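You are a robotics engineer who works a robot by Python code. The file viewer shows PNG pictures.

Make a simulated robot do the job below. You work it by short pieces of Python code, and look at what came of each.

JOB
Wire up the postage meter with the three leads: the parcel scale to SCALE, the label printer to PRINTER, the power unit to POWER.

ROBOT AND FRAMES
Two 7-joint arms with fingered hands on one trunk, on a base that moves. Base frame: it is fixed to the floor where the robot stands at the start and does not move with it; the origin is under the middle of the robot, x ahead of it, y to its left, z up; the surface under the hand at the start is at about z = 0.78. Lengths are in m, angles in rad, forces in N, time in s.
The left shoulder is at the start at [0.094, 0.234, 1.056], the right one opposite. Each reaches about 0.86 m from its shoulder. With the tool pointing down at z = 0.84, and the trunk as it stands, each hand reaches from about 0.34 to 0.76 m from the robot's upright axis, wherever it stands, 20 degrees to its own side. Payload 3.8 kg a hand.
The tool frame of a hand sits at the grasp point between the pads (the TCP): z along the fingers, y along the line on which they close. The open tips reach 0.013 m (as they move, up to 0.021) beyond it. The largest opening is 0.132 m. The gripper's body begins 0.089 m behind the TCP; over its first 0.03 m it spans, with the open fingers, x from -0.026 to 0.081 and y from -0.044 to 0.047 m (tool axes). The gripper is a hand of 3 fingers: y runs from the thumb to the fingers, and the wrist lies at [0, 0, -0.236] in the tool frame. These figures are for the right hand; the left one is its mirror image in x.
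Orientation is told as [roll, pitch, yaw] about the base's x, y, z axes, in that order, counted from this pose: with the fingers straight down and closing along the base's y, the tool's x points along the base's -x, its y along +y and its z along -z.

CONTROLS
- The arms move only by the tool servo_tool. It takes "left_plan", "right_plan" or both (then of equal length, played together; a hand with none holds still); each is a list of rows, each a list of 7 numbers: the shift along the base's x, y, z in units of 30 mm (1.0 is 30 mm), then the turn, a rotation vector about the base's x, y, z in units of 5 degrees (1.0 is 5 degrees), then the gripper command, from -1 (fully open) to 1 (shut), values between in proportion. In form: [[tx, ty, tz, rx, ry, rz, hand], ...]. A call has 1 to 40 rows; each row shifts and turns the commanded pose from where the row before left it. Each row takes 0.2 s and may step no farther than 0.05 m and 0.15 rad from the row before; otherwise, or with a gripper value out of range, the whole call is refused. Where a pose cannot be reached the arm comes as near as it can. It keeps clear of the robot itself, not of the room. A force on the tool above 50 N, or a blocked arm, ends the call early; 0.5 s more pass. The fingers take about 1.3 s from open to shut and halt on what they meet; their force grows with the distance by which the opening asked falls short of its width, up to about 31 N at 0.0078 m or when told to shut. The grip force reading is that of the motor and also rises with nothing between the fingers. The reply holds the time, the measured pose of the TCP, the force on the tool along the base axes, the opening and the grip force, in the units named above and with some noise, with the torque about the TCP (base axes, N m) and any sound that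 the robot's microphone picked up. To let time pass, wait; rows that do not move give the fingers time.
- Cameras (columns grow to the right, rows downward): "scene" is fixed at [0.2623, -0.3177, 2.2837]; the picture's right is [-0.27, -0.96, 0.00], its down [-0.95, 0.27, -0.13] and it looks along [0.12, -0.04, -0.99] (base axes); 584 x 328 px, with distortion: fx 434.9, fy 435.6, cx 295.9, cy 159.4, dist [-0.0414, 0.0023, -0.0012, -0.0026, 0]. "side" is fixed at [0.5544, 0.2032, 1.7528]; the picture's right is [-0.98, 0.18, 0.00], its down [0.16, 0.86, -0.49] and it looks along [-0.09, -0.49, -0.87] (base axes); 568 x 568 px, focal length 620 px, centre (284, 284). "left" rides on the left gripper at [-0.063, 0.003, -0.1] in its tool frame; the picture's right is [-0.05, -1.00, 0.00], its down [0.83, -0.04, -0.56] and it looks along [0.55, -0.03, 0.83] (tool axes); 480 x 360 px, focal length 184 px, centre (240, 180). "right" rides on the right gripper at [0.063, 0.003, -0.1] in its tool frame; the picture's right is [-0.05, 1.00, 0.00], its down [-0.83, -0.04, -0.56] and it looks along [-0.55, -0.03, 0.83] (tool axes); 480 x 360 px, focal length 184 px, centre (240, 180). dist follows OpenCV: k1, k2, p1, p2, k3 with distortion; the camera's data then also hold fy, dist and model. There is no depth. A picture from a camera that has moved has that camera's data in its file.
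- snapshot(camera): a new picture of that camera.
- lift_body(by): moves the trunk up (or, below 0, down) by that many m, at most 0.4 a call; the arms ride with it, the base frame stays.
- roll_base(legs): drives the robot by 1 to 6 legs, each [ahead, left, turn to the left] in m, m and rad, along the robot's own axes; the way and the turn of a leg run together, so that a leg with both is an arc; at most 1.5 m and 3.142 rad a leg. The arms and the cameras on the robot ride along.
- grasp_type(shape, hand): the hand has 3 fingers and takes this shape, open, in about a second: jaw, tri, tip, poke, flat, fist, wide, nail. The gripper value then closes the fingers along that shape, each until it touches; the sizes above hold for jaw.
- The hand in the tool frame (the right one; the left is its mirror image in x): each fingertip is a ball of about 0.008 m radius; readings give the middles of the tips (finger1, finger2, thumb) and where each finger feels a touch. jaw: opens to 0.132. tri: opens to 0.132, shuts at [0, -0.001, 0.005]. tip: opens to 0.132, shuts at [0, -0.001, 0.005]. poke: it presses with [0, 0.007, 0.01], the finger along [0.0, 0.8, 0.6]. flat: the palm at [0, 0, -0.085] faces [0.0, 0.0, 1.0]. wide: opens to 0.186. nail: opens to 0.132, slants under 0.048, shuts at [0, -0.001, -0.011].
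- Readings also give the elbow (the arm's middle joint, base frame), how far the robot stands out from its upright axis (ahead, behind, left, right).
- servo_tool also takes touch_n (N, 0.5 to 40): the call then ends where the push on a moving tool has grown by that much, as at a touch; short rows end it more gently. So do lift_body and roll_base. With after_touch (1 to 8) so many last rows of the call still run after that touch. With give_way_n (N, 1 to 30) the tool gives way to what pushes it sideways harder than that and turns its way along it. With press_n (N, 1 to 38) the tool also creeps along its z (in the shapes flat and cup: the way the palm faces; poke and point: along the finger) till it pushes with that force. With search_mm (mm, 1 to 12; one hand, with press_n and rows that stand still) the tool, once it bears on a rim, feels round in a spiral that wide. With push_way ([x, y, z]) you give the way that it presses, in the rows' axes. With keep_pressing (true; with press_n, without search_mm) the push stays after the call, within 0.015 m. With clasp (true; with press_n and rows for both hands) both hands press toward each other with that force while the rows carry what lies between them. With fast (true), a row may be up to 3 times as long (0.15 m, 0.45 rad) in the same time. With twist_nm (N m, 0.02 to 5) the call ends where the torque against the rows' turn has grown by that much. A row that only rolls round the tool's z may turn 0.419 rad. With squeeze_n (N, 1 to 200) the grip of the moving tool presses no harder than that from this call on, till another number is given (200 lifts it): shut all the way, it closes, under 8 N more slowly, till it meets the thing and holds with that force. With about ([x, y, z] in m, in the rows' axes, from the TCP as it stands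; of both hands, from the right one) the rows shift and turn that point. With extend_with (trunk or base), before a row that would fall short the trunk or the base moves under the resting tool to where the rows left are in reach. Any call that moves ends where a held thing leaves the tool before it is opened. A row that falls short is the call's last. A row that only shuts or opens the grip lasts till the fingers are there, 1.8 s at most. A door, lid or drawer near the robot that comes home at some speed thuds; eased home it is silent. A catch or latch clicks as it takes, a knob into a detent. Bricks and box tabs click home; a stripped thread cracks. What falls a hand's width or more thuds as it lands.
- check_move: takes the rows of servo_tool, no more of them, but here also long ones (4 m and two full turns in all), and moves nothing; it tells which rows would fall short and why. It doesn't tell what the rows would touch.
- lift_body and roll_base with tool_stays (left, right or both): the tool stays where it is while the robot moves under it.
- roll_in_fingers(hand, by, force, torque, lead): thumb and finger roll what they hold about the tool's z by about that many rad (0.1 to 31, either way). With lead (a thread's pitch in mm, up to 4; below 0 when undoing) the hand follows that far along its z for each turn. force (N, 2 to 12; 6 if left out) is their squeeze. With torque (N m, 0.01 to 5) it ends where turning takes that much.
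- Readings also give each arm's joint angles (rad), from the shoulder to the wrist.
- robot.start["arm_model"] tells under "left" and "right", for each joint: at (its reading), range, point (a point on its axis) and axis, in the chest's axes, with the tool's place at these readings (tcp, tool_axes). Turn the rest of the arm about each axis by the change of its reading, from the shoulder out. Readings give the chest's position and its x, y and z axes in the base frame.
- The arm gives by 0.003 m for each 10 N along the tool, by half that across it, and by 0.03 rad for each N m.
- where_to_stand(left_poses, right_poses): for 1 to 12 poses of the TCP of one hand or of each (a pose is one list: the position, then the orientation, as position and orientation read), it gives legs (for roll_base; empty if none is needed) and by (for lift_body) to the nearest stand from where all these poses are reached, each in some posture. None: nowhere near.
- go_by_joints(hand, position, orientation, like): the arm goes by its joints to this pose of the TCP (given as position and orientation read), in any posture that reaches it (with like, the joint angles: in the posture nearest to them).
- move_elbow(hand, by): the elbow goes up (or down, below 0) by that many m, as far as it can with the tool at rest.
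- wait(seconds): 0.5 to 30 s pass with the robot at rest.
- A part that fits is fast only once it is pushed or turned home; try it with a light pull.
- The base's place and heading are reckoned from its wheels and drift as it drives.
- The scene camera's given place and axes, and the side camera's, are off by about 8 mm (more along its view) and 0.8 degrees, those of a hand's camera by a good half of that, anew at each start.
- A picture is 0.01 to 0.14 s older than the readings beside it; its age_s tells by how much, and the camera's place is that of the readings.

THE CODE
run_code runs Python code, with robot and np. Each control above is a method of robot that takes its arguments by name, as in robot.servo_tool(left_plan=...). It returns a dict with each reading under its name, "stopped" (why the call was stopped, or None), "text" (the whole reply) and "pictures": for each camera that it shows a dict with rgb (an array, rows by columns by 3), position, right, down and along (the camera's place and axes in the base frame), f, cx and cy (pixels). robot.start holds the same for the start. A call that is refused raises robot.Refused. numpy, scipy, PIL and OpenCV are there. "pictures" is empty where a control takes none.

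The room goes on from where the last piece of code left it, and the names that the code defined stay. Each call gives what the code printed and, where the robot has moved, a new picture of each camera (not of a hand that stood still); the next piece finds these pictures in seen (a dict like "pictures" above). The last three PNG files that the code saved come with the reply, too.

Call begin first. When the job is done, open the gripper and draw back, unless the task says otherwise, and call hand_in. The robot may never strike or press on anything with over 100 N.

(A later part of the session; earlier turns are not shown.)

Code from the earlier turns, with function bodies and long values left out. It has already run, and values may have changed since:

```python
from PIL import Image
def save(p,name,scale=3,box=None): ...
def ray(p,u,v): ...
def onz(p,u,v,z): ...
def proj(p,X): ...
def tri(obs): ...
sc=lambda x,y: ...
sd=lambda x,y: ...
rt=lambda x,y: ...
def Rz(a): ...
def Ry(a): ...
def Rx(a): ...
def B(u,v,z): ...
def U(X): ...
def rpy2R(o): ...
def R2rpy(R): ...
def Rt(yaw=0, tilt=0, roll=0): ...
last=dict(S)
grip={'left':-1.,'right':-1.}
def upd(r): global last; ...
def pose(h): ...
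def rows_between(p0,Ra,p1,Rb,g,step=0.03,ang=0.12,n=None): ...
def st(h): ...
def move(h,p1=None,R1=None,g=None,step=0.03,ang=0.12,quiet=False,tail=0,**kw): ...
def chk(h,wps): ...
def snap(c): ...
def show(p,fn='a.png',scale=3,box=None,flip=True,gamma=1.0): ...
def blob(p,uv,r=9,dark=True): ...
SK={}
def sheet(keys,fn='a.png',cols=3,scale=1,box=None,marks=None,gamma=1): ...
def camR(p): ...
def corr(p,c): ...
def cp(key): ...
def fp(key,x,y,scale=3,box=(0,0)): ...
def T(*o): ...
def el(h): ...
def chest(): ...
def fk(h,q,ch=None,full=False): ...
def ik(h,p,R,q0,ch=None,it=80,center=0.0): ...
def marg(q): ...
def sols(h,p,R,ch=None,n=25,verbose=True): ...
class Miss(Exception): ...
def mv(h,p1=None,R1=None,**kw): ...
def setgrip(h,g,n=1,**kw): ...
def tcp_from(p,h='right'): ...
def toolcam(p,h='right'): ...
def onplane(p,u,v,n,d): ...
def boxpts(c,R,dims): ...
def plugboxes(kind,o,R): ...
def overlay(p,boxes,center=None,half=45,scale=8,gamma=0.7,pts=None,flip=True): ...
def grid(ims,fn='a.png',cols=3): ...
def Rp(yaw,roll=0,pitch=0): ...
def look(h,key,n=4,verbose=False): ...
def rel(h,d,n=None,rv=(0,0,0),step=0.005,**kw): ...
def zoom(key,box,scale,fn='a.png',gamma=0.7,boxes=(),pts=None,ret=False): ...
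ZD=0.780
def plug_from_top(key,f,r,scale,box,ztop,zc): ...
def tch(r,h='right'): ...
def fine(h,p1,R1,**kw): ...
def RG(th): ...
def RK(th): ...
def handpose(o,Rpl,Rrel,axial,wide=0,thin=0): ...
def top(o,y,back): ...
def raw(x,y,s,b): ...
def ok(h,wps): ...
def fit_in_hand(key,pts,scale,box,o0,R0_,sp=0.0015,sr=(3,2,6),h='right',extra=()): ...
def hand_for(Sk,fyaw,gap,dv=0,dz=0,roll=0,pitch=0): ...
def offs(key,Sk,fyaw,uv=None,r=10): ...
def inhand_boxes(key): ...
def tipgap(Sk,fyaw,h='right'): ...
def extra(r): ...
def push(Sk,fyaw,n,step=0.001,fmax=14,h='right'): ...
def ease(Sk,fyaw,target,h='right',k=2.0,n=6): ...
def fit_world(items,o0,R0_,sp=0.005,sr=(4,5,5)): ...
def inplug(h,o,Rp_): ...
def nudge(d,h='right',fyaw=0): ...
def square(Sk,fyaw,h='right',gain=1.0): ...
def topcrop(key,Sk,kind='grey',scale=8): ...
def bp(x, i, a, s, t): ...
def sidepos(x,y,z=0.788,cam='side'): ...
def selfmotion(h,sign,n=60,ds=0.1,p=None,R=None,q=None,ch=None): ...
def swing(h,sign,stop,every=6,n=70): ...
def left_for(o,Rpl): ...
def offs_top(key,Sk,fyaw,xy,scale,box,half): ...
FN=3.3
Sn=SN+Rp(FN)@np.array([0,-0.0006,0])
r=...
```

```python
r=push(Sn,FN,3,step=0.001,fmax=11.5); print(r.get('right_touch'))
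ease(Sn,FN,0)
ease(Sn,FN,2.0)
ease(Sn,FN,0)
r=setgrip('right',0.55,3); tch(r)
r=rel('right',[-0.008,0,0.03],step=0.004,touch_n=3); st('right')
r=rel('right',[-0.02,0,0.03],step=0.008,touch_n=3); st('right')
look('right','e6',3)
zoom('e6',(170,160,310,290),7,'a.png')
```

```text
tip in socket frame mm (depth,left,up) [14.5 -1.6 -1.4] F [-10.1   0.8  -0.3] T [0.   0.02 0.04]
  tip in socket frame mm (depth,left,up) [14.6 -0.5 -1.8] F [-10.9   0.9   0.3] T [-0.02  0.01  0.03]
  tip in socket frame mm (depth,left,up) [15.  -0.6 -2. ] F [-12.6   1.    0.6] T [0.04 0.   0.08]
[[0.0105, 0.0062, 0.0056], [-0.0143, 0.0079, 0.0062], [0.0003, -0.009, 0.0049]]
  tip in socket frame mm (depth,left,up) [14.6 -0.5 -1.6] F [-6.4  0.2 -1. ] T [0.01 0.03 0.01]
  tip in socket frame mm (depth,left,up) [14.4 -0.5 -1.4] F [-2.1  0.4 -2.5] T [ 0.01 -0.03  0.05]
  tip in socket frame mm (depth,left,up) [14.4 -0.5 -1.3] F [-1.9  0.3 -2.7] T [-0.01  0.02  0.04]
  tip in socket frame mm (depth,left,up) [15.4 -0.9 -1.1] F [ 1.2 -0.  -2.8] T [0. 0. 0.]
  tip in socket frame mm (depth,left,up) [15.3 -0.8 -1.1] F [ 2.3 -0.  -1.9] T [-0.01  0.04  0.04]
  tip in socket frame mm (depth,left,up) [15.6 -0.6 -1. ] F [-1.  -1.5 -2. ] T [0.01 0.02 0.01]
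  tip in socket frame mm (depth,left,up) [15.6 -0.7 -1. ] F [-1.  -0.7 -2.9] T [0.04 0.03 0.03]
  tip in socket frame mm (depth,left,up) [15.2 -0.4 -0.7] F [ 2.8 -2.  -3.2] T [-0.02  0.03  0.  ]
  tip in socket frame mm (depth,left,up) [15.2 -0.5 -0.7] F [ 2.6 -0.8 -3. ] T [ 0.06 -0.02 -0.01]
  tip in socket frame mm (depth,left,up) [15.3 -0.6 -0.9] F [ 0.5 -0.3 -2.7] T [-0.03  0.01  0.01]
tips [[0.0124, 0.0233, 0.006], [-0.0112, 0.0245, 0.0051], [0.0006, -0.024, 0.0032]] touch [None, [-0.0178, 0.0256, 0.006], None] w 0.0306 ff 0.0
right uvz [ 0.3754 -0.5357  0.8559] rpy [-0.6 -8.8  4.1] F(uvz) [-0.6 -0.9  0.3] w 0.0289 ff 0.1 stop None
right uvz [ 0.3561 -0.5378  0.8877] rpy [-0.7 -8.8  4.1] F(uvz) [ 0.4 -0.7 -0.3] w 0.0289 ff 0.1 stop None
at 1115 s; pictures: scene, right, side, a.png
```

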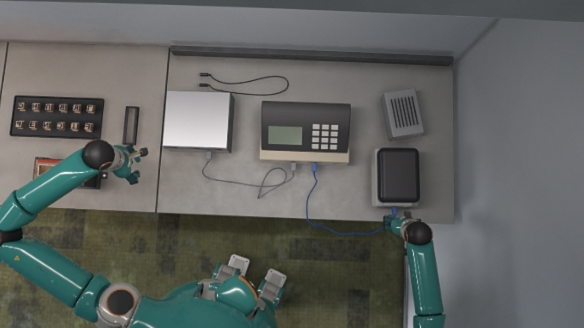

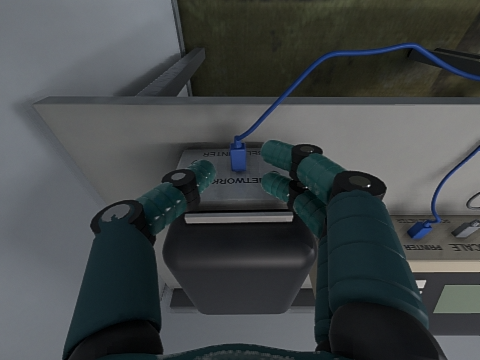

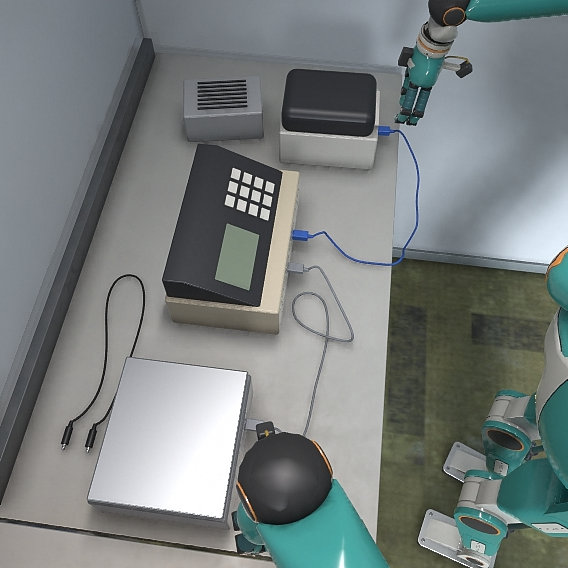

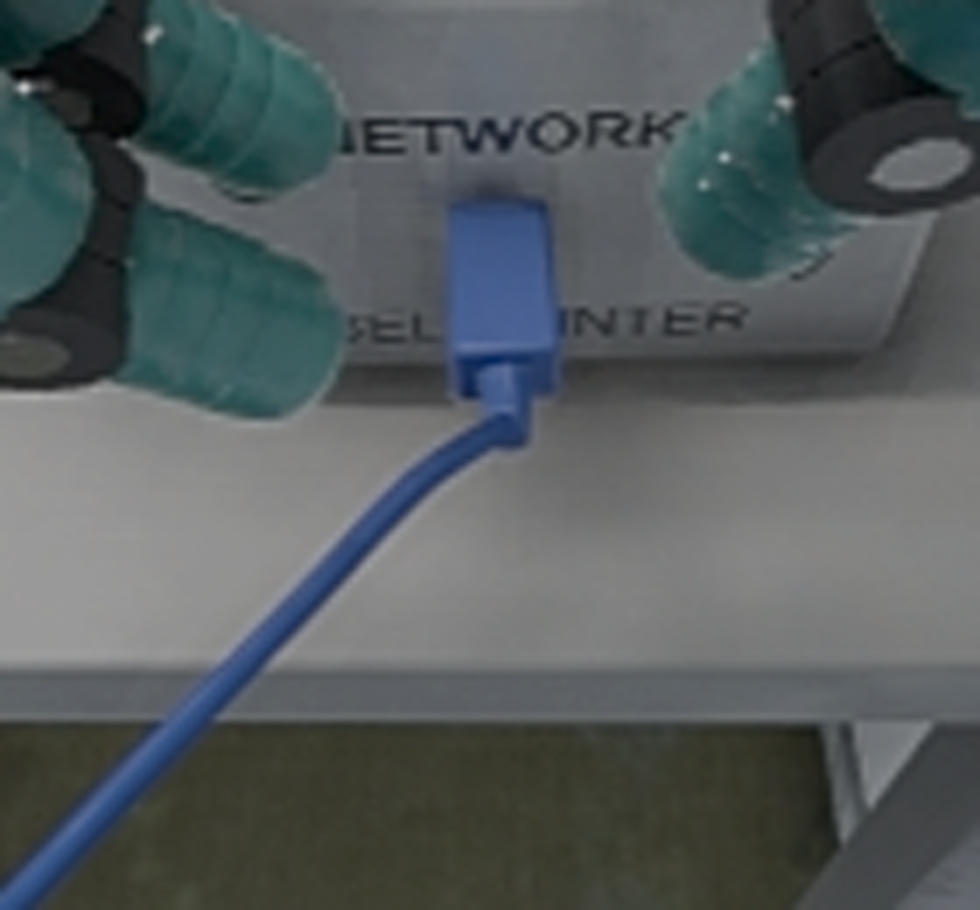

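```python
mv('right',B(0.35,-0.537,0.97),Rt(3,0),step=0.015,touch_n=4)
mv('right',B(0.435,-0.537,0.97),Rt(3,-8),step=0.015,touch_n=4)
mv('right',B(0.435,-0.537,0.945),Rt(3,-8),step=0.008,touch_n=3)
look('right','ntop',4)
a=topcrop('ntop',Sn,'blue'); b=topcrop('ctop',SK['PRINTER'])
Image.fromarray(np.hstack([a,b])).save('a.png')
```

```text
right uvz [ 0.3482 -0.5365  0.9691] rpy [-0.1  0.   3.3] F(uvz) [0.4 0.1 0.7] w 0.0289 ff 0.0 stop None
right uvz [ 0.4366 -0.5359  0.9726] rpy [0.1 8.  2.9] F(uvz) [ 0.7 -0.2 -1.2] w 0.0289 ff 0.0 stop None
  OFF by 0.0032 0.002
right uvz [ 0.4342 -0.5382  0.9438] rpy [-0.1  8.   2.8] F(uvz) [ 0.4 -1.1  0.9] w 0.0289 ff 0.0 stop None
ntop cam [ 0.3849 -0.5357  1.0528]
ctop cam [ 0.5075 -0.265   1.0351]
at 1126 s; pictures: scene, right, side, a.png
```

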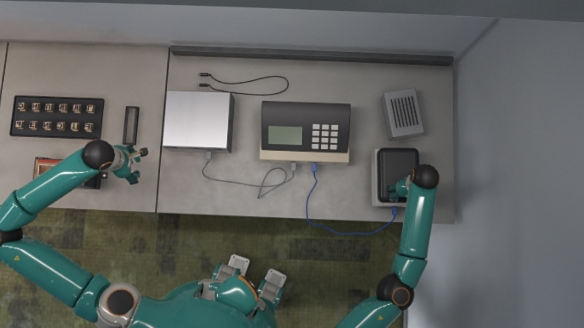

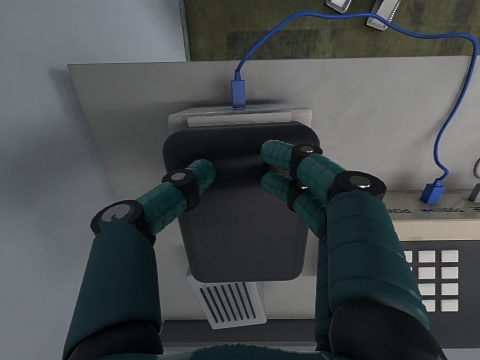

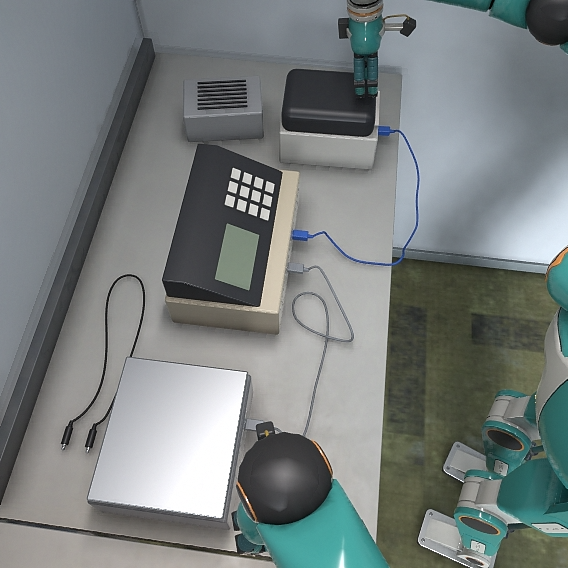

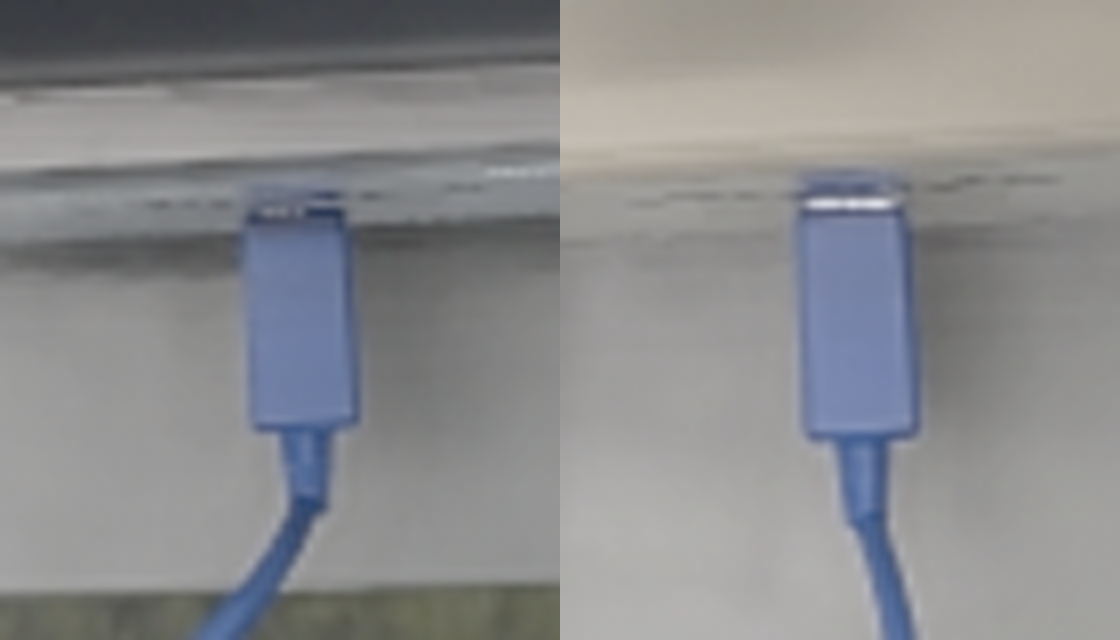

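```python
mv('right',B(0.435,-0.537,1.02),Rt(3,0),step=0.02,touch_n=4)
mv('right',B(0.42,-0.27,1.04),Rt(0,0),step=0.03); el('right')
def base():
    x,y,th=last['robot x, y, heading']; p=U(np.array([x,y,0])); return p[0],p[1],np.degrees(th)+18
def goto(u,v,hd,turn_first=False):
    u0,v0,h0=base(); legs=[]
    h=np.radians(hd if turn_first else h0); du,dv=u-u0,v-v0
    tr=[float(du*np.cos(h)+dv*np.sin(h)),float(-du*np.sin(h)+dv*np.cos(h)),0.0]; tu=[0,0,float(np.radians(hd-h0))]
    legs=[l for l in ([tu,tr] if turn_first else [tr,tu]) if np.linalg.norm(l)>0.004]
    r=upd(robot.roll_base(legs=legs)); extra(r); print('base',np.round(base(),3),r['stopped'],last['stands out']); st('right'); st('left'); el('right'); el('left'); return r
print(base())
goto(0.12,-0.10,-5,turn_first=True)
```

```text
right uvz [ 0.4356 -0.5371  1.0208] rpy [-0.2  0.1  2.8] F(uvz) [ 0.2  0.3 -0.1] w 0.0289 ff 0.0 stop None
right uvz [ 0.418  -0.2697  1.038 ] rpy [-0.1 -0.2  0. ] F(uvz) [ 0.8  0.6 -0.6] w 0.0289 ff 0.0 stop None
right elbow [ 0.1916 -0.4552  1.2177] [1.607, 0.85, -1.059, 1.609, 1.63, -1.763, -0.791]
(np.float64(-0.0025606509340458214), np.float64(0.00011431007816576445), np.float64(-18.669298888372687))
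base [ 0.126 -0.097 -4.632] None [0.531, 0.28, 0.62, 0.439]
right uvz [ 0.5967 -0.2595  1.039 ] rpy [-0.1 -0.1 14. ] F(uvz) [ 0.1  0.3 -0.3] w 0.0289 ff 0.1 stop None
left uvz [0.5188 0.2756 1.0293] rpy [  0.    0.1 -56. ] F(uvz) [ 0.1  0.  -0.2] w 0.0178 ff 0.2 stop None
right elbow [ 0.4161 -0.4948  1.2143] [1.606, 0.85, -1.059, 1.607, 1.63, -1.761, -0.794]
left elbow [0.2672 0.4356 1.2621] [1.1, 1.772, -0.822, 2.019, -1.316, 1.56, -1.878]
at 1135 s; pictures: scene, right, left, side
```

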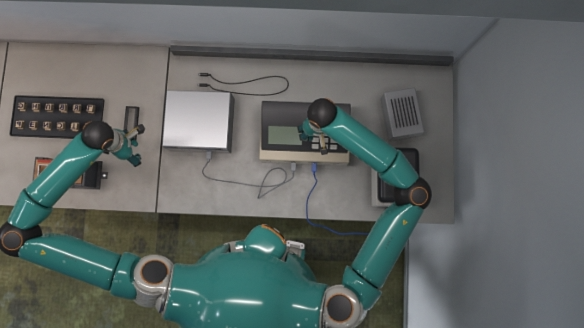

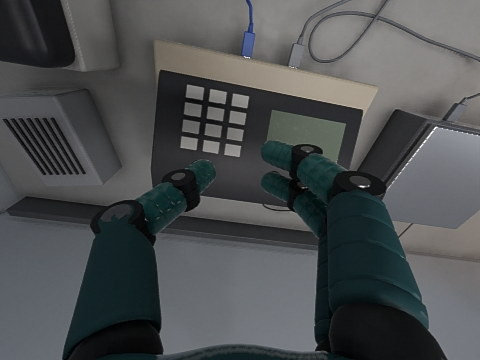

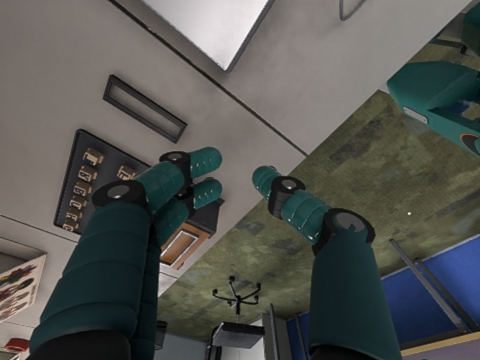

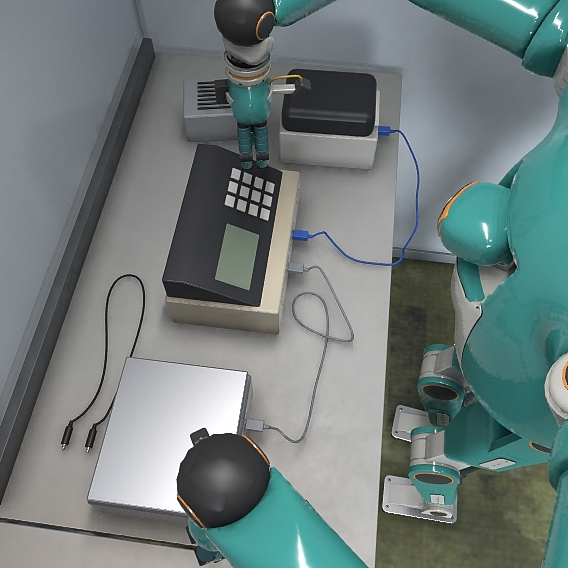

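```python
r=upd(robot.lift_body(by=-0.10,tool_stays='both')); print(r['stopped'],last['trunk travel left (down, up)']); el('left'); el('right')
for uu,ro in ((0.806,0),(0.845,0),(0.845,4)):
    print(uu,ro,ok('left',[(B(0.68,0.17,1.0),Rt(-90,0,5)),(B(uu-0.02,0.12,0.93),Rt(-90,0,10)),(B(uu,0.115,0.85),Rt(-90,0,ro+3)),(B(uu,0.115,0.794),Rt(-90,0,ro))]))
print(last["left joints allow a turn about the tool's z of"])
sheet(['sh_jaw','sh_nail'],cols=2,scale=2)
```

```text
None [-0.376, 0.106]
left elbow [0.2626 0.4205 1.2136] [1.353, 2.107, -0.55, 2.037, -1.03, 1.7, -1.939]
right elbow [ 0.4702 -0.4953  1.1446] [2.019, 0.967, -0.869, 1.707, 1.789, -2.007, -0.628]
0.806 0 every row is in reach
0.845 0 every row is in reach
0.845 4 every row is in reach
[1.047, -4.887]
at 1137 s; pictures: scene, side, a.png
```

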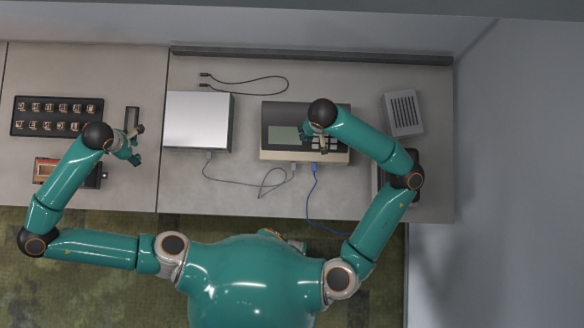

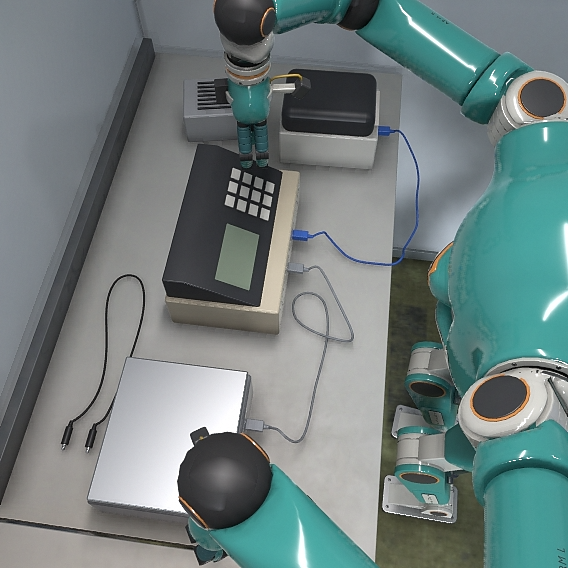

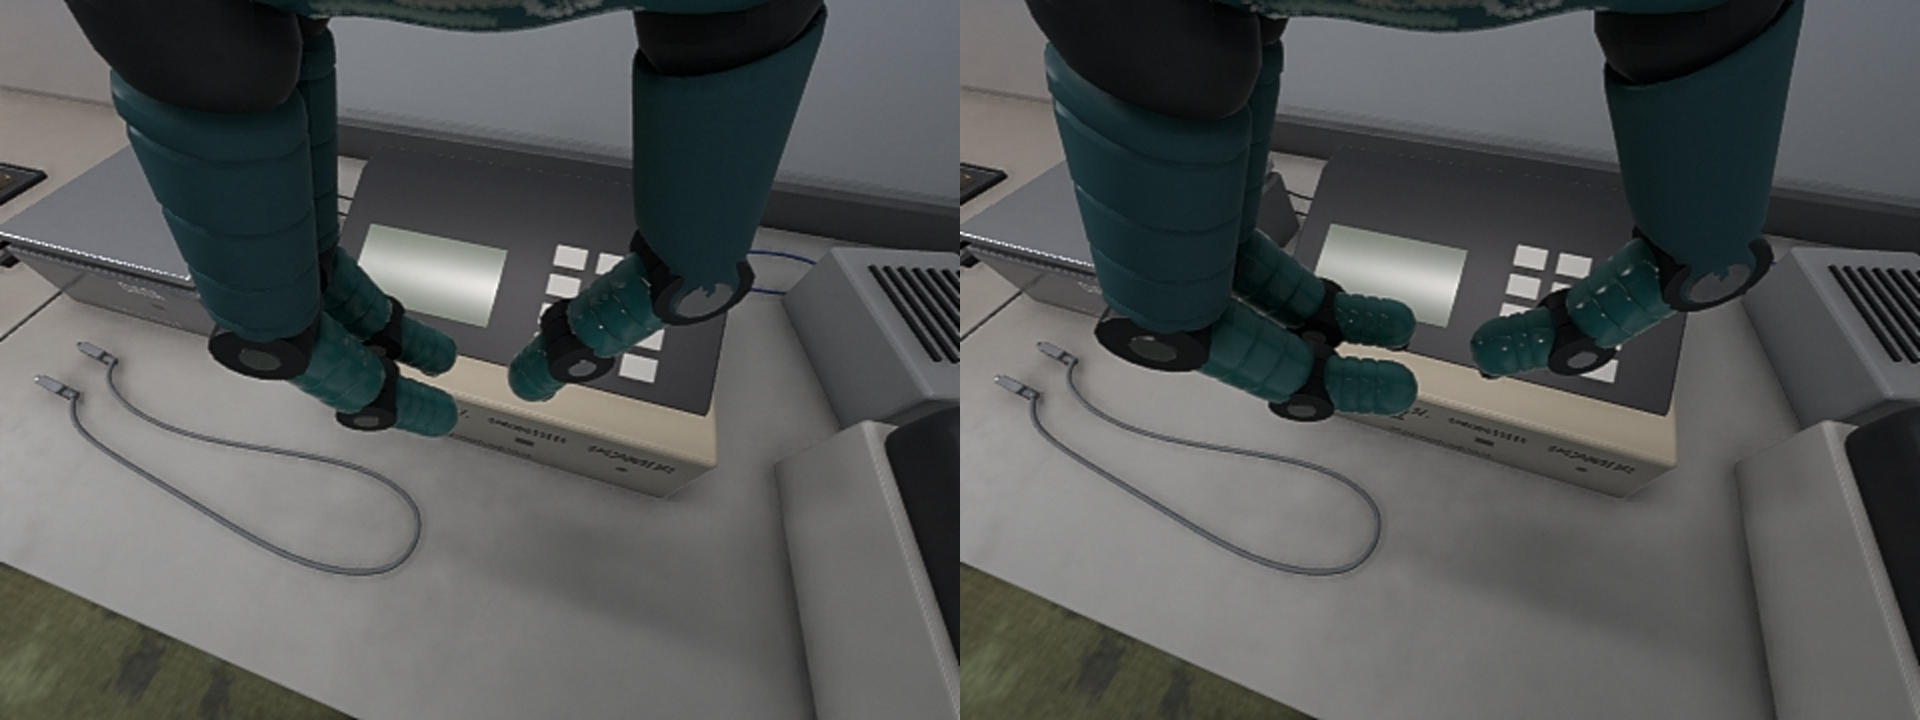

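```python
grip['left']=0.55
mv('left',B(0.68,0.17,1.0),Rt(-90,0,5),step=0.025)
mv('left',B(0.81,0.13,0.95),Rt(-90,0,8),step=0.02,touch_n=4)
look('left','k20',3)
mv('left',B(0.835,0.125,0.90),Rt(-90,0,3),step=0.012,touch_n=3); el('left')
look('left','k21',3)
zoom('k21',(80,100,400,360),3,'a.png',gamma=0.6)
```

```text
left uvz [0.6801 0.1699 0.998 ] rpy [  4.6   0.2 -90.1] F(uvz) [-0.  -0.9 -0.3] w 0.0295 ff 0.1 stop None
left uvz [0.8106 0.1301 0.9515] rpy [  8.   -0.3 -89.9] F(uvz) [-0.3 -0.2  0.1] w 0.0295 ff 0.0 stop None
left uvz [0.8333 0.1254 0.8972] rpy [  3.2   0.2 -89.9] F(uvz) [ 0.2 -0.3 -0.3] w 0.0295 ff 0.0 stop None
  OFF by 0.0033 0.005
left elbow [0.5405 0.2242 1.0914] [1.868, 0.88, -1.045, 0.836, -1.737, 1.676, -2.705]
at 1151 s; pictures: scene, left, side, a.png
```

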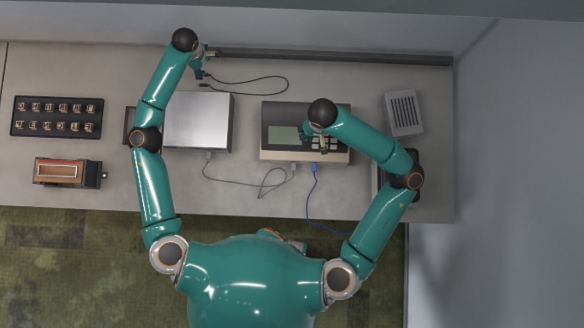

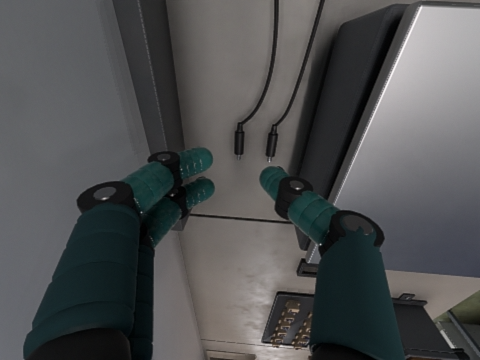

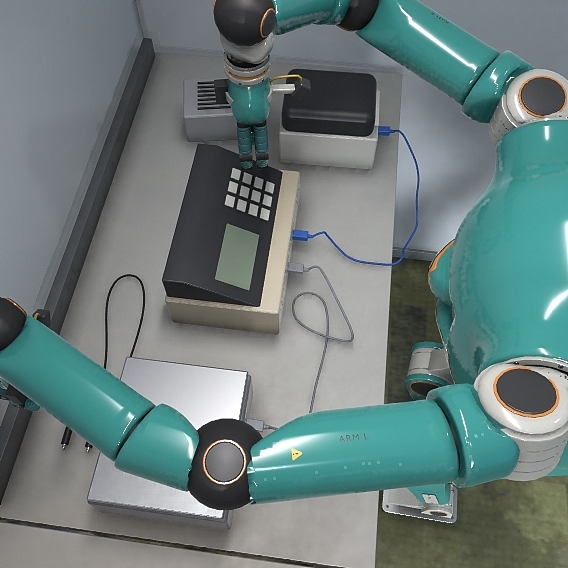

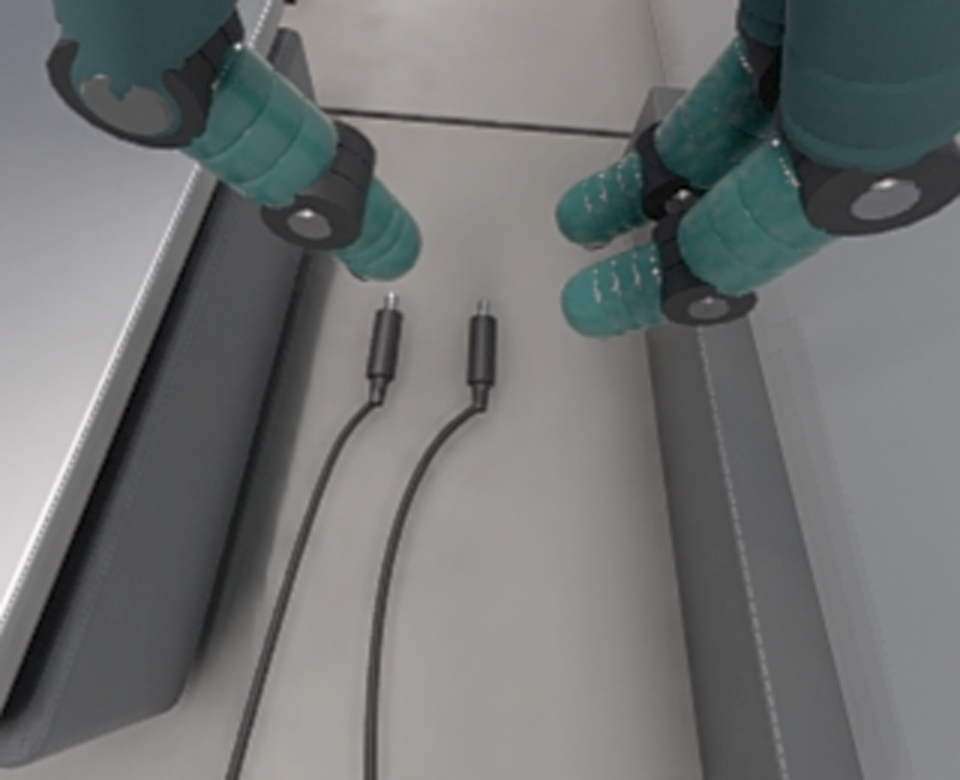

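```python
bx0=(80,100)
oK1,yK1=plug_from_top('k21',(484,317),(482,386),3,bx0,ZD+0.007,ZD+0.0055)
oK2,yK2=plug_from_top('k21',(390,310),(380,378),3,bx0,ZD+0.007,ZD+0.0055)
print('scale top edge',[U(onz(*fp('k21',*q,3,bx0),0.872)) for q in ((0,715),(205,190))])
print('scale foot',[U(onz(*fp('k21',*q,3,bx0),ZD)) for q in ((183,705),(305,250))])
print('rail foot',[U(onz(*fp('k21',*q,3,bx0),ZD)) for q in ((703,779),(648,330))])
print('rail top',[U(onz(*fp('k21',*q,3,bx0),0.832)) for q in ((782,779),(700,330))])
zoom('k20',(80,100,400,360),3,'a.png',gamma=0.6)
```

```text
front [0.8374 0.1616 0.787 ] rear [0.8383 0.1325 0.787 ] len 0.0292 yaw 91.8
front [0.7985 0.1612 0.787 ] rear [0.799  0.1323 0.787 ] len 0.0289 yaw 91.1
scale top edge [array([0.7589, 0.0421, 0.872 ]), array([0.7555, 0.1518, 0.872 ])]
scale foot [array([0.7569, 0.0324, 0.78  ]), array([0.7551, 0.1906, 0.78  ])]
rail foot [array([0.9096, 0.0243, 0.78  ]), array([0.9085, 0.1654, 0.78  ])]
rail top [array([0.9079, 0.0343, 0.832 ]), array([0.9067, 0.1419, 0.832 ])]
at 1151 s; pictures: a.png
```

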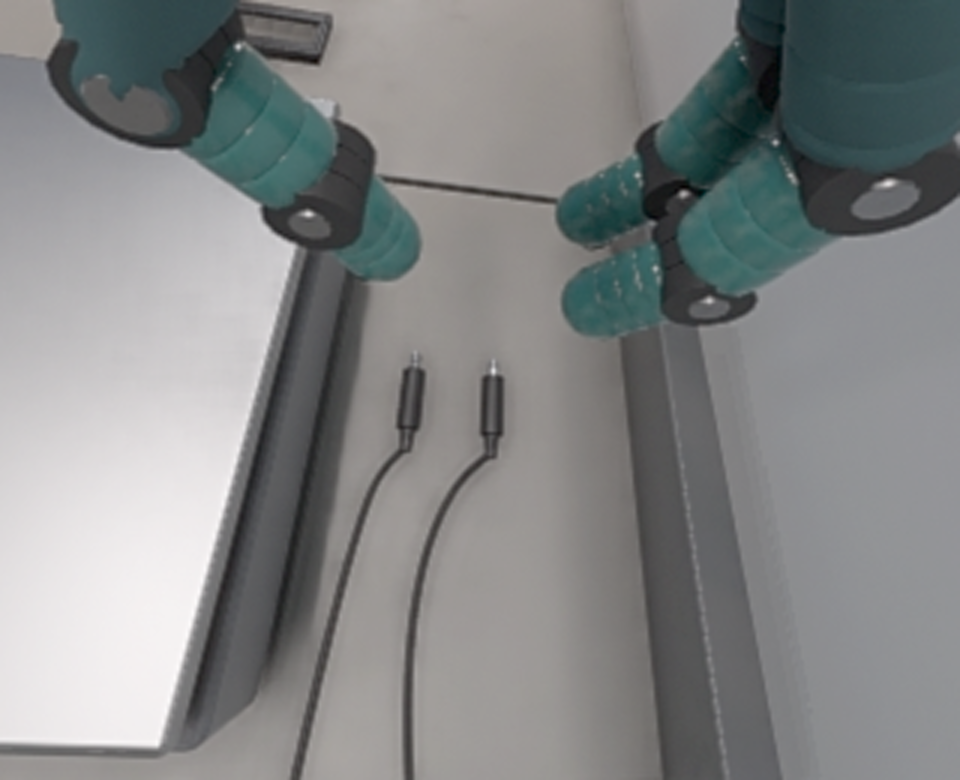

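```python
mv('left',B(0.81,0.13,0.98),Rt(-90,0,8),step=0.02)
mv('left',B(0.55,0.25,1.04),Rt(-70,0),step=0.03)
print(ok('right',[(B(0.66,-0.53,1.0),Rt(12,0)),(B(0.707,-0.55,0.95),Rt(12,0))]))
grip['right']=-0.3
mv('right',B(0.66,-0.50,1.02),Rt(12,0),step=0.025); el('right')
mv('right',B(0.72,-0.54,0.96),Rt(12,0),step=0.02,touch_n=4); el('right')
look('right','pu0',3)
zoom('pu0',(60,60,420,360),3,'a.png',gamma=0.6)
```

```text
left uvz [0.8116 0.129  0.9808] rpy [  7.6  -0.3 -90. ] F(uvz) [-0.2  0.3  0.2] w 0.0295 ff 0.0 stop None
left uvz [0.5498 0.2493 1.0393] rpy [  0.5   0.3 -69.9] F(uvz) [0.4 0.5 0.7] w 0.0295 ff 0.0 stop None
every row is in reach
right uvz [ 0.6602 -0.5007  1.0197] rpy [-0.1 -0.2 11.9] F(uvz) [ 0.   0.3 -0.1] w 0.0834 ff 0.1 stop None
right elbow [ 0.3903 -0.5852  1.1647] [1.998, 1.353, -1.131, 1.349, 1.724, -1.868, -1.37]
right uvz [ 0.7207 -0.5412  0.9615] rpy [ 0.1  0.3 12. ] F(uvz) [-0.2  0.6  0.1] w 0.0834 ff 0.0 stop None
right elbow [ 0.4282 -0.554   1.138 ] [1.939, 1.183, -1.171, 0.96, 1.604, -1.777, -1.634]
at 1163 s; pictures: scene, right, left, side, a.png
```

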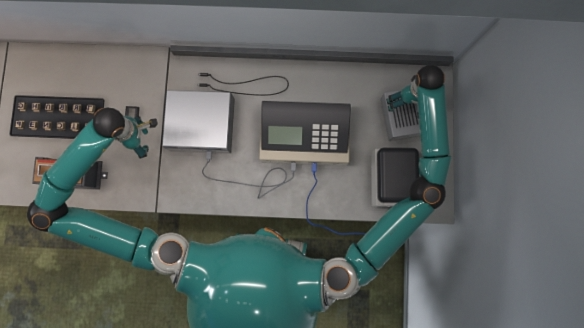

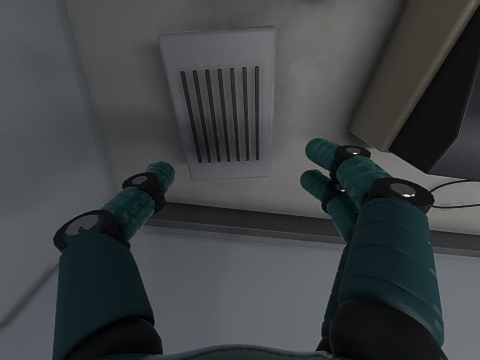

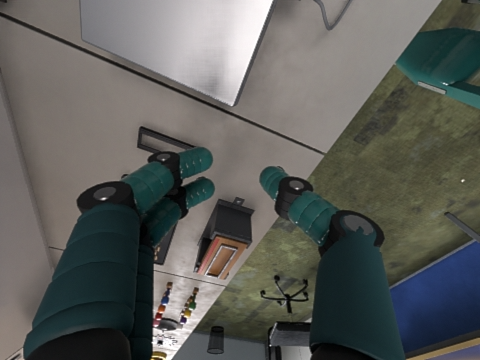

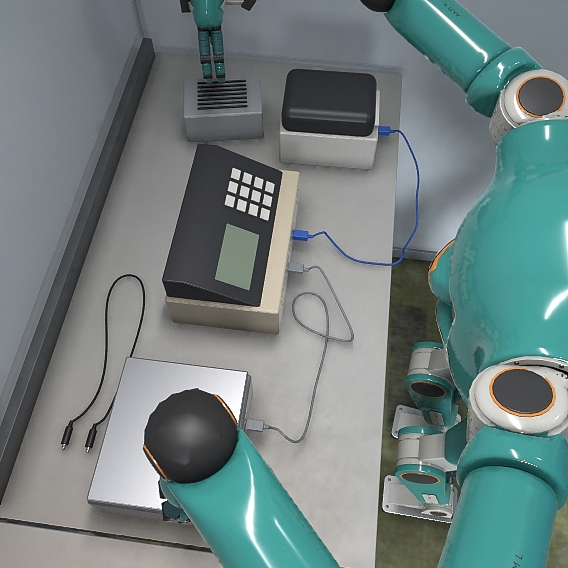

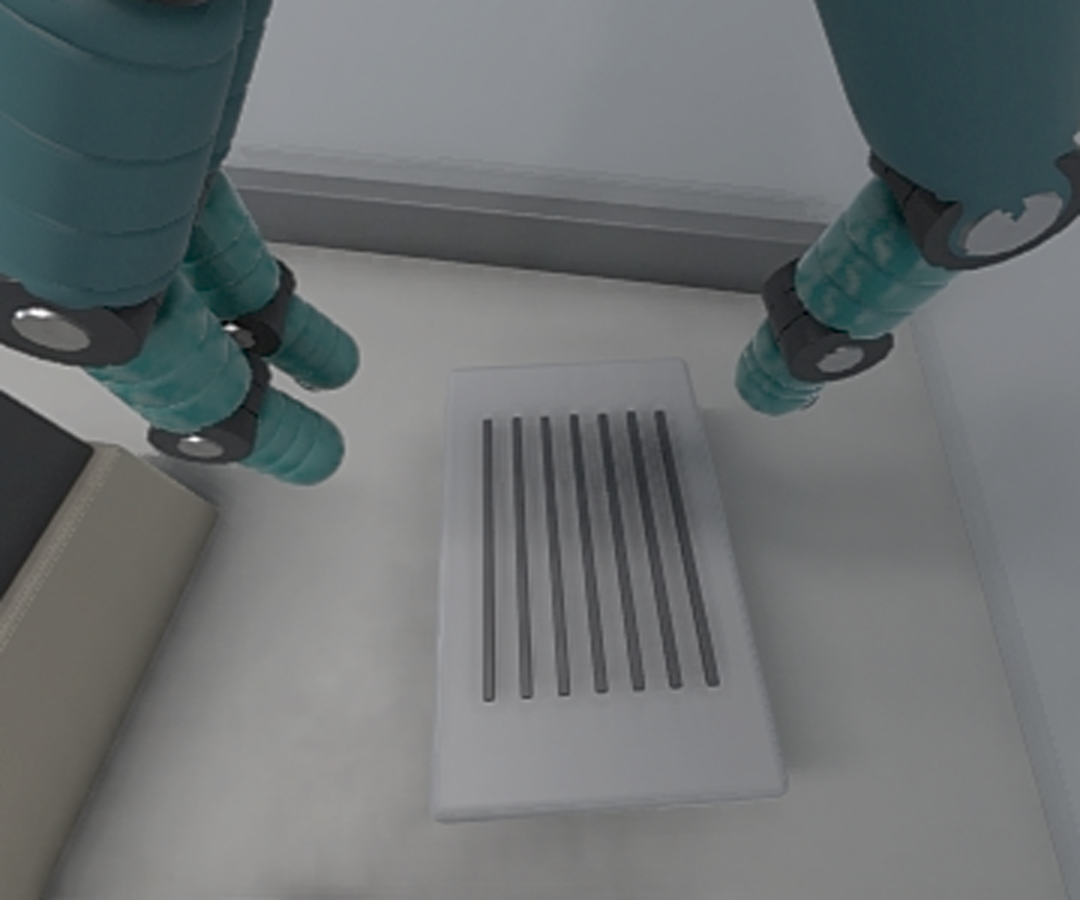

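```python
bq=(60,60)
def unit_from(key,cs,scale,box,z=0.853):
    P=np.array([U(onz(*fp(key,*q,scale,box),z)) for q in cs]); c=P.mean(0)
    d=(P[2]+P[3]-P[0]-P[1])/2; w=(P[0]+P[3]-P[1]-P[2])/2
    yaw=(np.degrees(np.arctan2(d[1],d[0]))+np.degrees(np.arctan2(w[1],w[0]))-90)/2
    print(P.round(4)); print('centre',c.round(4),'len',np.linalg.norm(d).round(4),'wid',np.linalg.norm(w).round(4),'yaw',yaw.round(1)); return c,yaw
cU,yU=unit_from('pu0',[(433,822),(789,795),(686,357),(451,368)],3,bq)
cU0,yU0=cU.copy(),yU
print('rail foot',[U(onz(*fp('pu0',*q,3,bq),ZD)) for q in ((275,241),(760,294))])
print('wall foot',[U(onz(*fp('pu0',*q,3,bq),ZD)) for q in ((912,330),(1072,899))])
print('meter corner',U(onz(*fp('pu0',218,508,3,bq),ZD+0.004)))
SIDE0=snap('side')['rgb']; SCENE0=snap('scene')['rgb']
for hz in (0.835,):
  print(ok('right',[(B(cU[0],cU[1],0.9),Rt(yU,0)),(B(cU[0],cU[1],hz),Rt(yU,0)),(B(0.828,cU[1],hz),Rt(2,0))]))
  print(ok('right',[(B(cU[0],cU[1],0.9),Rt(yU,10)),(B(cU[0],cU[1],hz),Rt(yU,10)),(B(0.828,cU[1],hz),Rt(2,10))]))
```

```text
[[ 0.629  -0.5218  0.853 ]
 [ 0.6522 -0.6257  0.853 ]
 [ 0.8069 -0.5926  0.853 ]
 [ 0.7841 -0.4878  0.853 ]]
centre [ 0.718 -0.557  0.853] len 0.1585 wid 0.1068 yaw 12.3
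rail foot [array([ 0.9129, -0.3149,  0.78  ]), array([ 0.917 , -0.6552,  0.78  ])]
wall foot [array([ 0.9018, -0.7488,  0.78  ]), array([ 0.6356, -0.7537,  0.78  ])]
meter corner [ 0.723  -0.3699  0.784 ]
right hand would fall short: row 6, 7 (row 6: the arm is stretched; short by 0.017 m and 0.017 rad; no clear posture reaches the last pose from here; it does with the base 0.1 m ahead and 0.0 to the left; it does with the tool turned by [-0.14, -0.506, 0.0] rad about the base axes; with extend_with the robot looks for a place from which the rows are in reach)
right hand would fall short: row 7 (row 7: the arm is stretched; short by 0.012 m and 0.017 rad; the last pose is in reach with the trunk moved by -0.05 m; with extend_with the robot looks for a place from which the rows are in reach)
at 1163 s; pictures: scene, side
```

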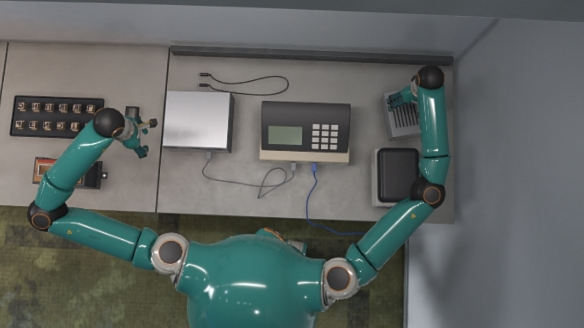

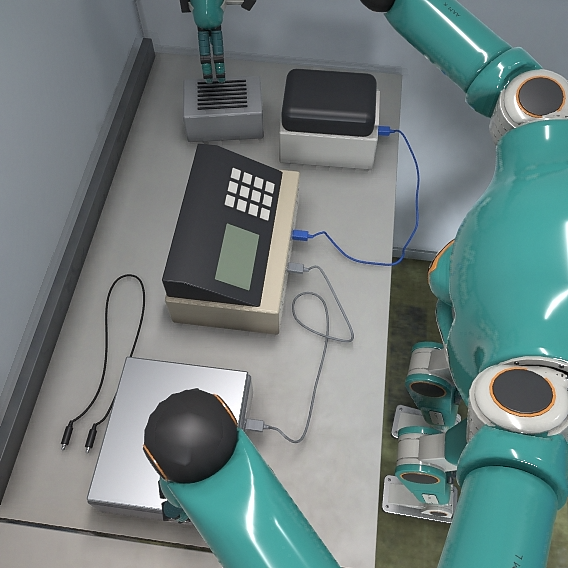

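```python
Ru=Rt(yU,10); ex=np.array([np.cos(np.radians(yU)),np.sin(np.radians(yU)),0])
pU=np.array([cU[0],cU[1],0.832])-ex*0.010
tgt=np.array([0.8375-0.010-0.004,-0.48,0.832])
print(ok('right',[(B(*(pU+[0,0,0.08])),Ru),(B(*pU),Ru),(B(*tgt),Rt(0.7,10))]))
grip['right']=-1.0
mv('right',B(*(pU+[0,0,0.07])),Ru,step=0.012,touch_n=4)
r=move('right',B(*pU),Ru,step=0.008,touch_n=3); tch(r); el('right')
look('right','pu1',1)
zoom('pu1',(0,0,480,360),2,'a.png',gamma=0.6)
```

```text
every row is in reach
right uvz [ 0.7081 -0.5584  0.8998] rpy [  0.1 -10.1  12. ] F(uvz) [-0.6  0.3  0.2] w 0.1316 ff 0.0 stop None
right uvz [ 0.709  -0.5607  0.8309] rpy [  0.1 -10.1  12.6] F(uvz) [ 0.   0.3 -0.3] w 0.1316 ff 0.2 stop None
tips [[0.0112, 0.0742, 0.0047], [-0.012, 0.0739, 0.0049], [-0.0001, -0.0751, 0.0045]] touch None w 0.1316 ff 0.2
right elbow [ 0.372  -0.61    1.0887] [1.613, 1.363, -1.169, 1.3, 1.632, -1.306, -1.559]
at 1170 s; pictures: scene, right, side, a.png
```

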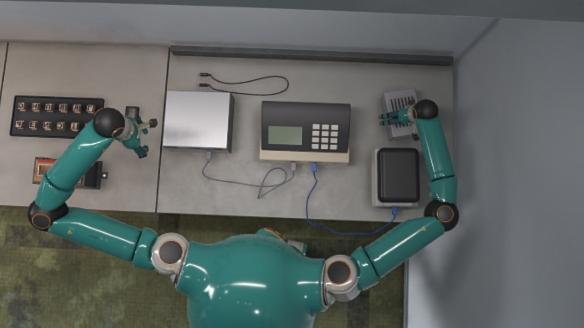

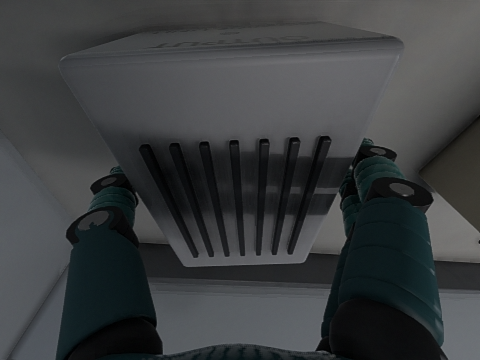

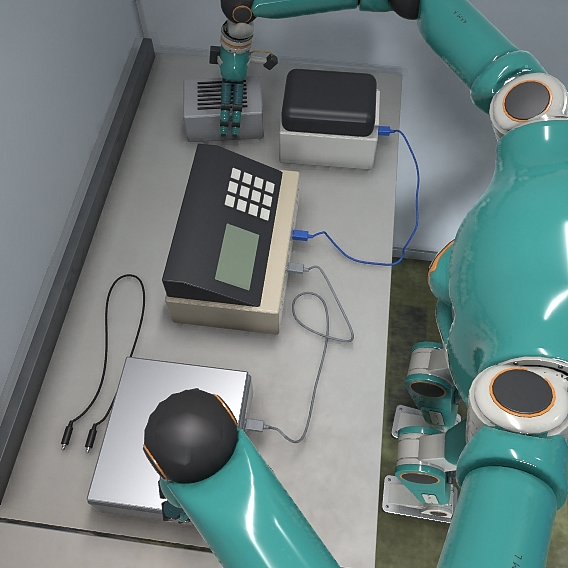

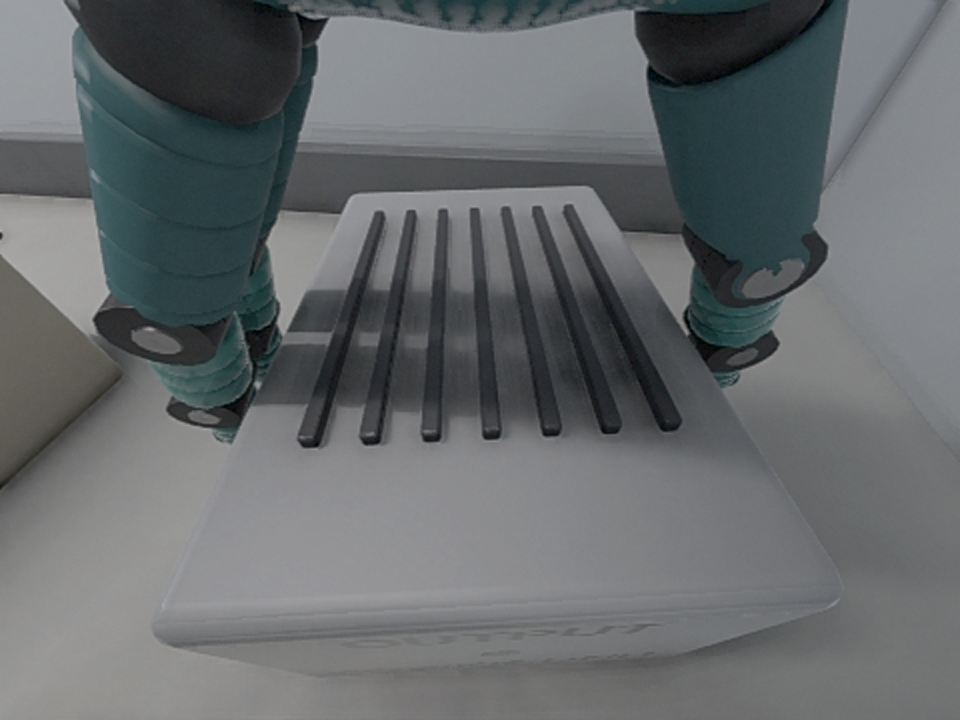

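```python
r=setgrip('right',-0.62,3,squeeze_n=10); tch(r)
r=setgrip('right',0.0,4,squeeze_n=30); st('right'); tch(r)
for i in range(4):
    r=rel('right',[0,0,0.002],step=0.002); r=upd(robot.wait(seconds=0.5)); st('right'); print(r['right_wrist_torque'])
tch(r)
```

```text
tips [[0.0119, 0.0608, 0.006], [-0.0118, 0.0608, 0.0055], [0.0001, -0.0617, 0.0044]] touch [[0.0127, 0.0556, 0.006], [-0.011, 0.0549, 0.0058], [0.0003, -0.054, -0.0217]] w 0.1084 ff 7.0
right uvz [ 0.709  -0.561   0.8305] rpy [  0.6 -10.1  12.6] F(uvz) [ 1.  -1.4 -0.1] w 0.104 ff 29.6 stop None
tips [[0.0114, 0.0609, 0.0047], [-0.0117, 0.0596, 0.0059], [0.0002, -0.0592, 0.0035]] touch [[0.0121, 0.0557, 0.0048], [-0.0106, 0.0547, 0.0057], [-0.0004, -0.0541, 0.004]] w 0.104 ff 29.6
right uvz [ 0.709  -0.561   0.8306] rpy [  0.6 -10.   12.6] F(uvz) [ 2.  -2.8 -3.4] w 0.1043 ff 29.4 stop None
[0.3, -0.03, 0.09]
right uvz [ 0.7089 -0.5609  0.8307] rpy [  0.7 -10.   12.6] F(uvz) [ 1.8 -1.9 -6.1] w 0.1043 ff 29.8 stop None
[0.28, -0.03, 0.05]
right uvz [ 0.7089 -0.5609  0.8308] rpy [ 0.7 -9.9 12.6] F(uvz) [ 3.2 -1.7 -9.3] w 0.1043 ff 29.7 stop None
[0.24, -0.06, 0.02]
right uvz [ 0.7078 -0.559   0.8314] rpy [ 0.4 -9.7 12.4] F(uvz) [  2.1  -3.1 -12.9] w 0.1043 ff 29.7 stop None
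[0.19, -0.1, -0.11]
tips [[0.0121, 0.0601, 0.0056], [-0.0117, 0.0596, 0.0059], [0.0002, -0.0592, 0.0035]] touch [[0.0121, 0.0552, 0.005], [-0.0107, 0.0553, 0.0059], [0.0006, -0.0555, 0.0039]] w 0.1043 ff 29.7
at 1177 s; pictures: scene, right, side
```

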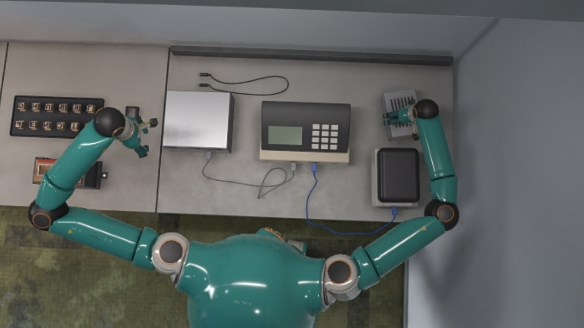

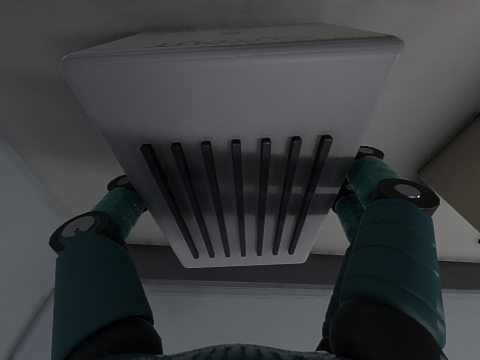

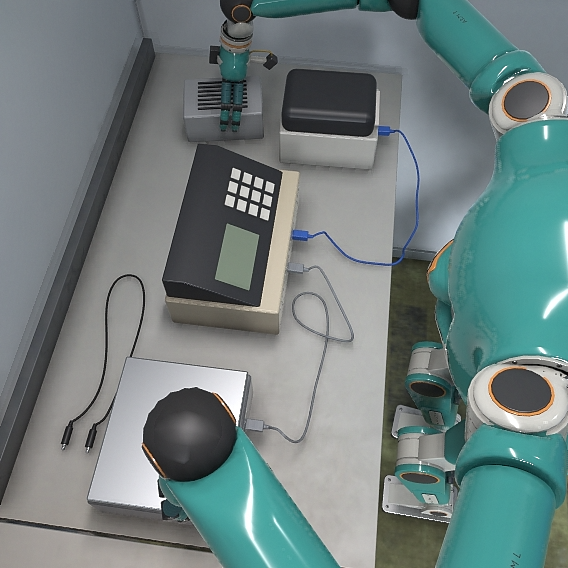

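```python
t,R=pose('right'); t0=U(t).copy(); offU=(np.array([cU[0],cU[1],0])-t0*[1,1,0]); print(offU)
r=rel('right',[0,0,0.001],step=0.002); st('right')
r=rel('right',[0.04,0.012,0],rv=(0,0,-3),step=0.004); st('right'); print(r['right_wrist_torque']); tch(r)
r=rel('right',[0.035,0.035,0],rv=(0,0,-5),step=0.004); st('right'); print(r['right_wrist_torque']); tch(r)
r=rel('right',[0.028,0.028,0],rv=(0,0,-3.6),step=0.004); st('right'); print(r['right_wrist_torque']); tch(r); el('right')
```

```text
[0.0102 0.002  0.    ]
right uvz [ 0.7079 -0.5591  0.8314] rpy [ 0.4 -9.7 12.4] F(uvz) [  0.   -0.7 -14.3] w 0.1043 ff 30.2 stop None
right uvz [ 0.748  -0.5468  0.8417] rpy [ 0.1 -9.6 10. ] F(uvz) [ -0.4  -0.2 -19.6] w 0.1043 ff 29.6 stop None
[0.01, 0.17, -0.02]
tips [[0.0119, 0.0615, 0.005], [-0.0117, 0.0596, 0.0059], [0.0002, -0.0592, 0.0035]] touch [[0.0117, 0.0561, 0.0048], [-0.0105, 0.0553, 0.0059], [0.0002, -0.0544, 0.0042]] w 0.1043 ff 29.6
right uvz [ 0.7829 -0.5137  0.842 ] rpy [ 0.3 -9.6  5. ] F(uvz) [ -0.5   0.  -20.2] w 0.1043 ff 30.3 stop None
[0.03, 0.16, -0.02]
tips [[0.0119, 0.0615, 0.005], [-0.0117, 0.0596, 0.0059], [0.0002, -0.0592, 0.0035]] touch [[0.0125, 0.0566, 0.0052], [-0.0108, 0.055, 0.0064], [0.0009, -0.0547, 0.0036]] w 0.1043 ff 30.3
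right uvz [ 0.8108 -0.4838  0.8408] rpy [-0.2 -9.7  1.3] F(uvz) [  0.6  -0.8 -19.5] w 0.1043 ff 29.7 stop None
[0.03, 0.16, 0.01]
tips [[0.0119, 0.0615, 0.005], [-0.0117, 0.0596, 0.0059], [0.0002, -0.0592, 0.0035]] touch [[0.012, 0.0559, 0.0049], [-0.0113, 0.0551, 0.0057], [0.0001, -0.055, 0.0044]] w 0.1043 ff 29.7
right elbow [ 0.4693 -0.5028  1.0769] [1.803, 0.929, -1.19, 0.777, 1.506, -1.398, -1.429]
at 1186 s; pictures: scene, right, side
```

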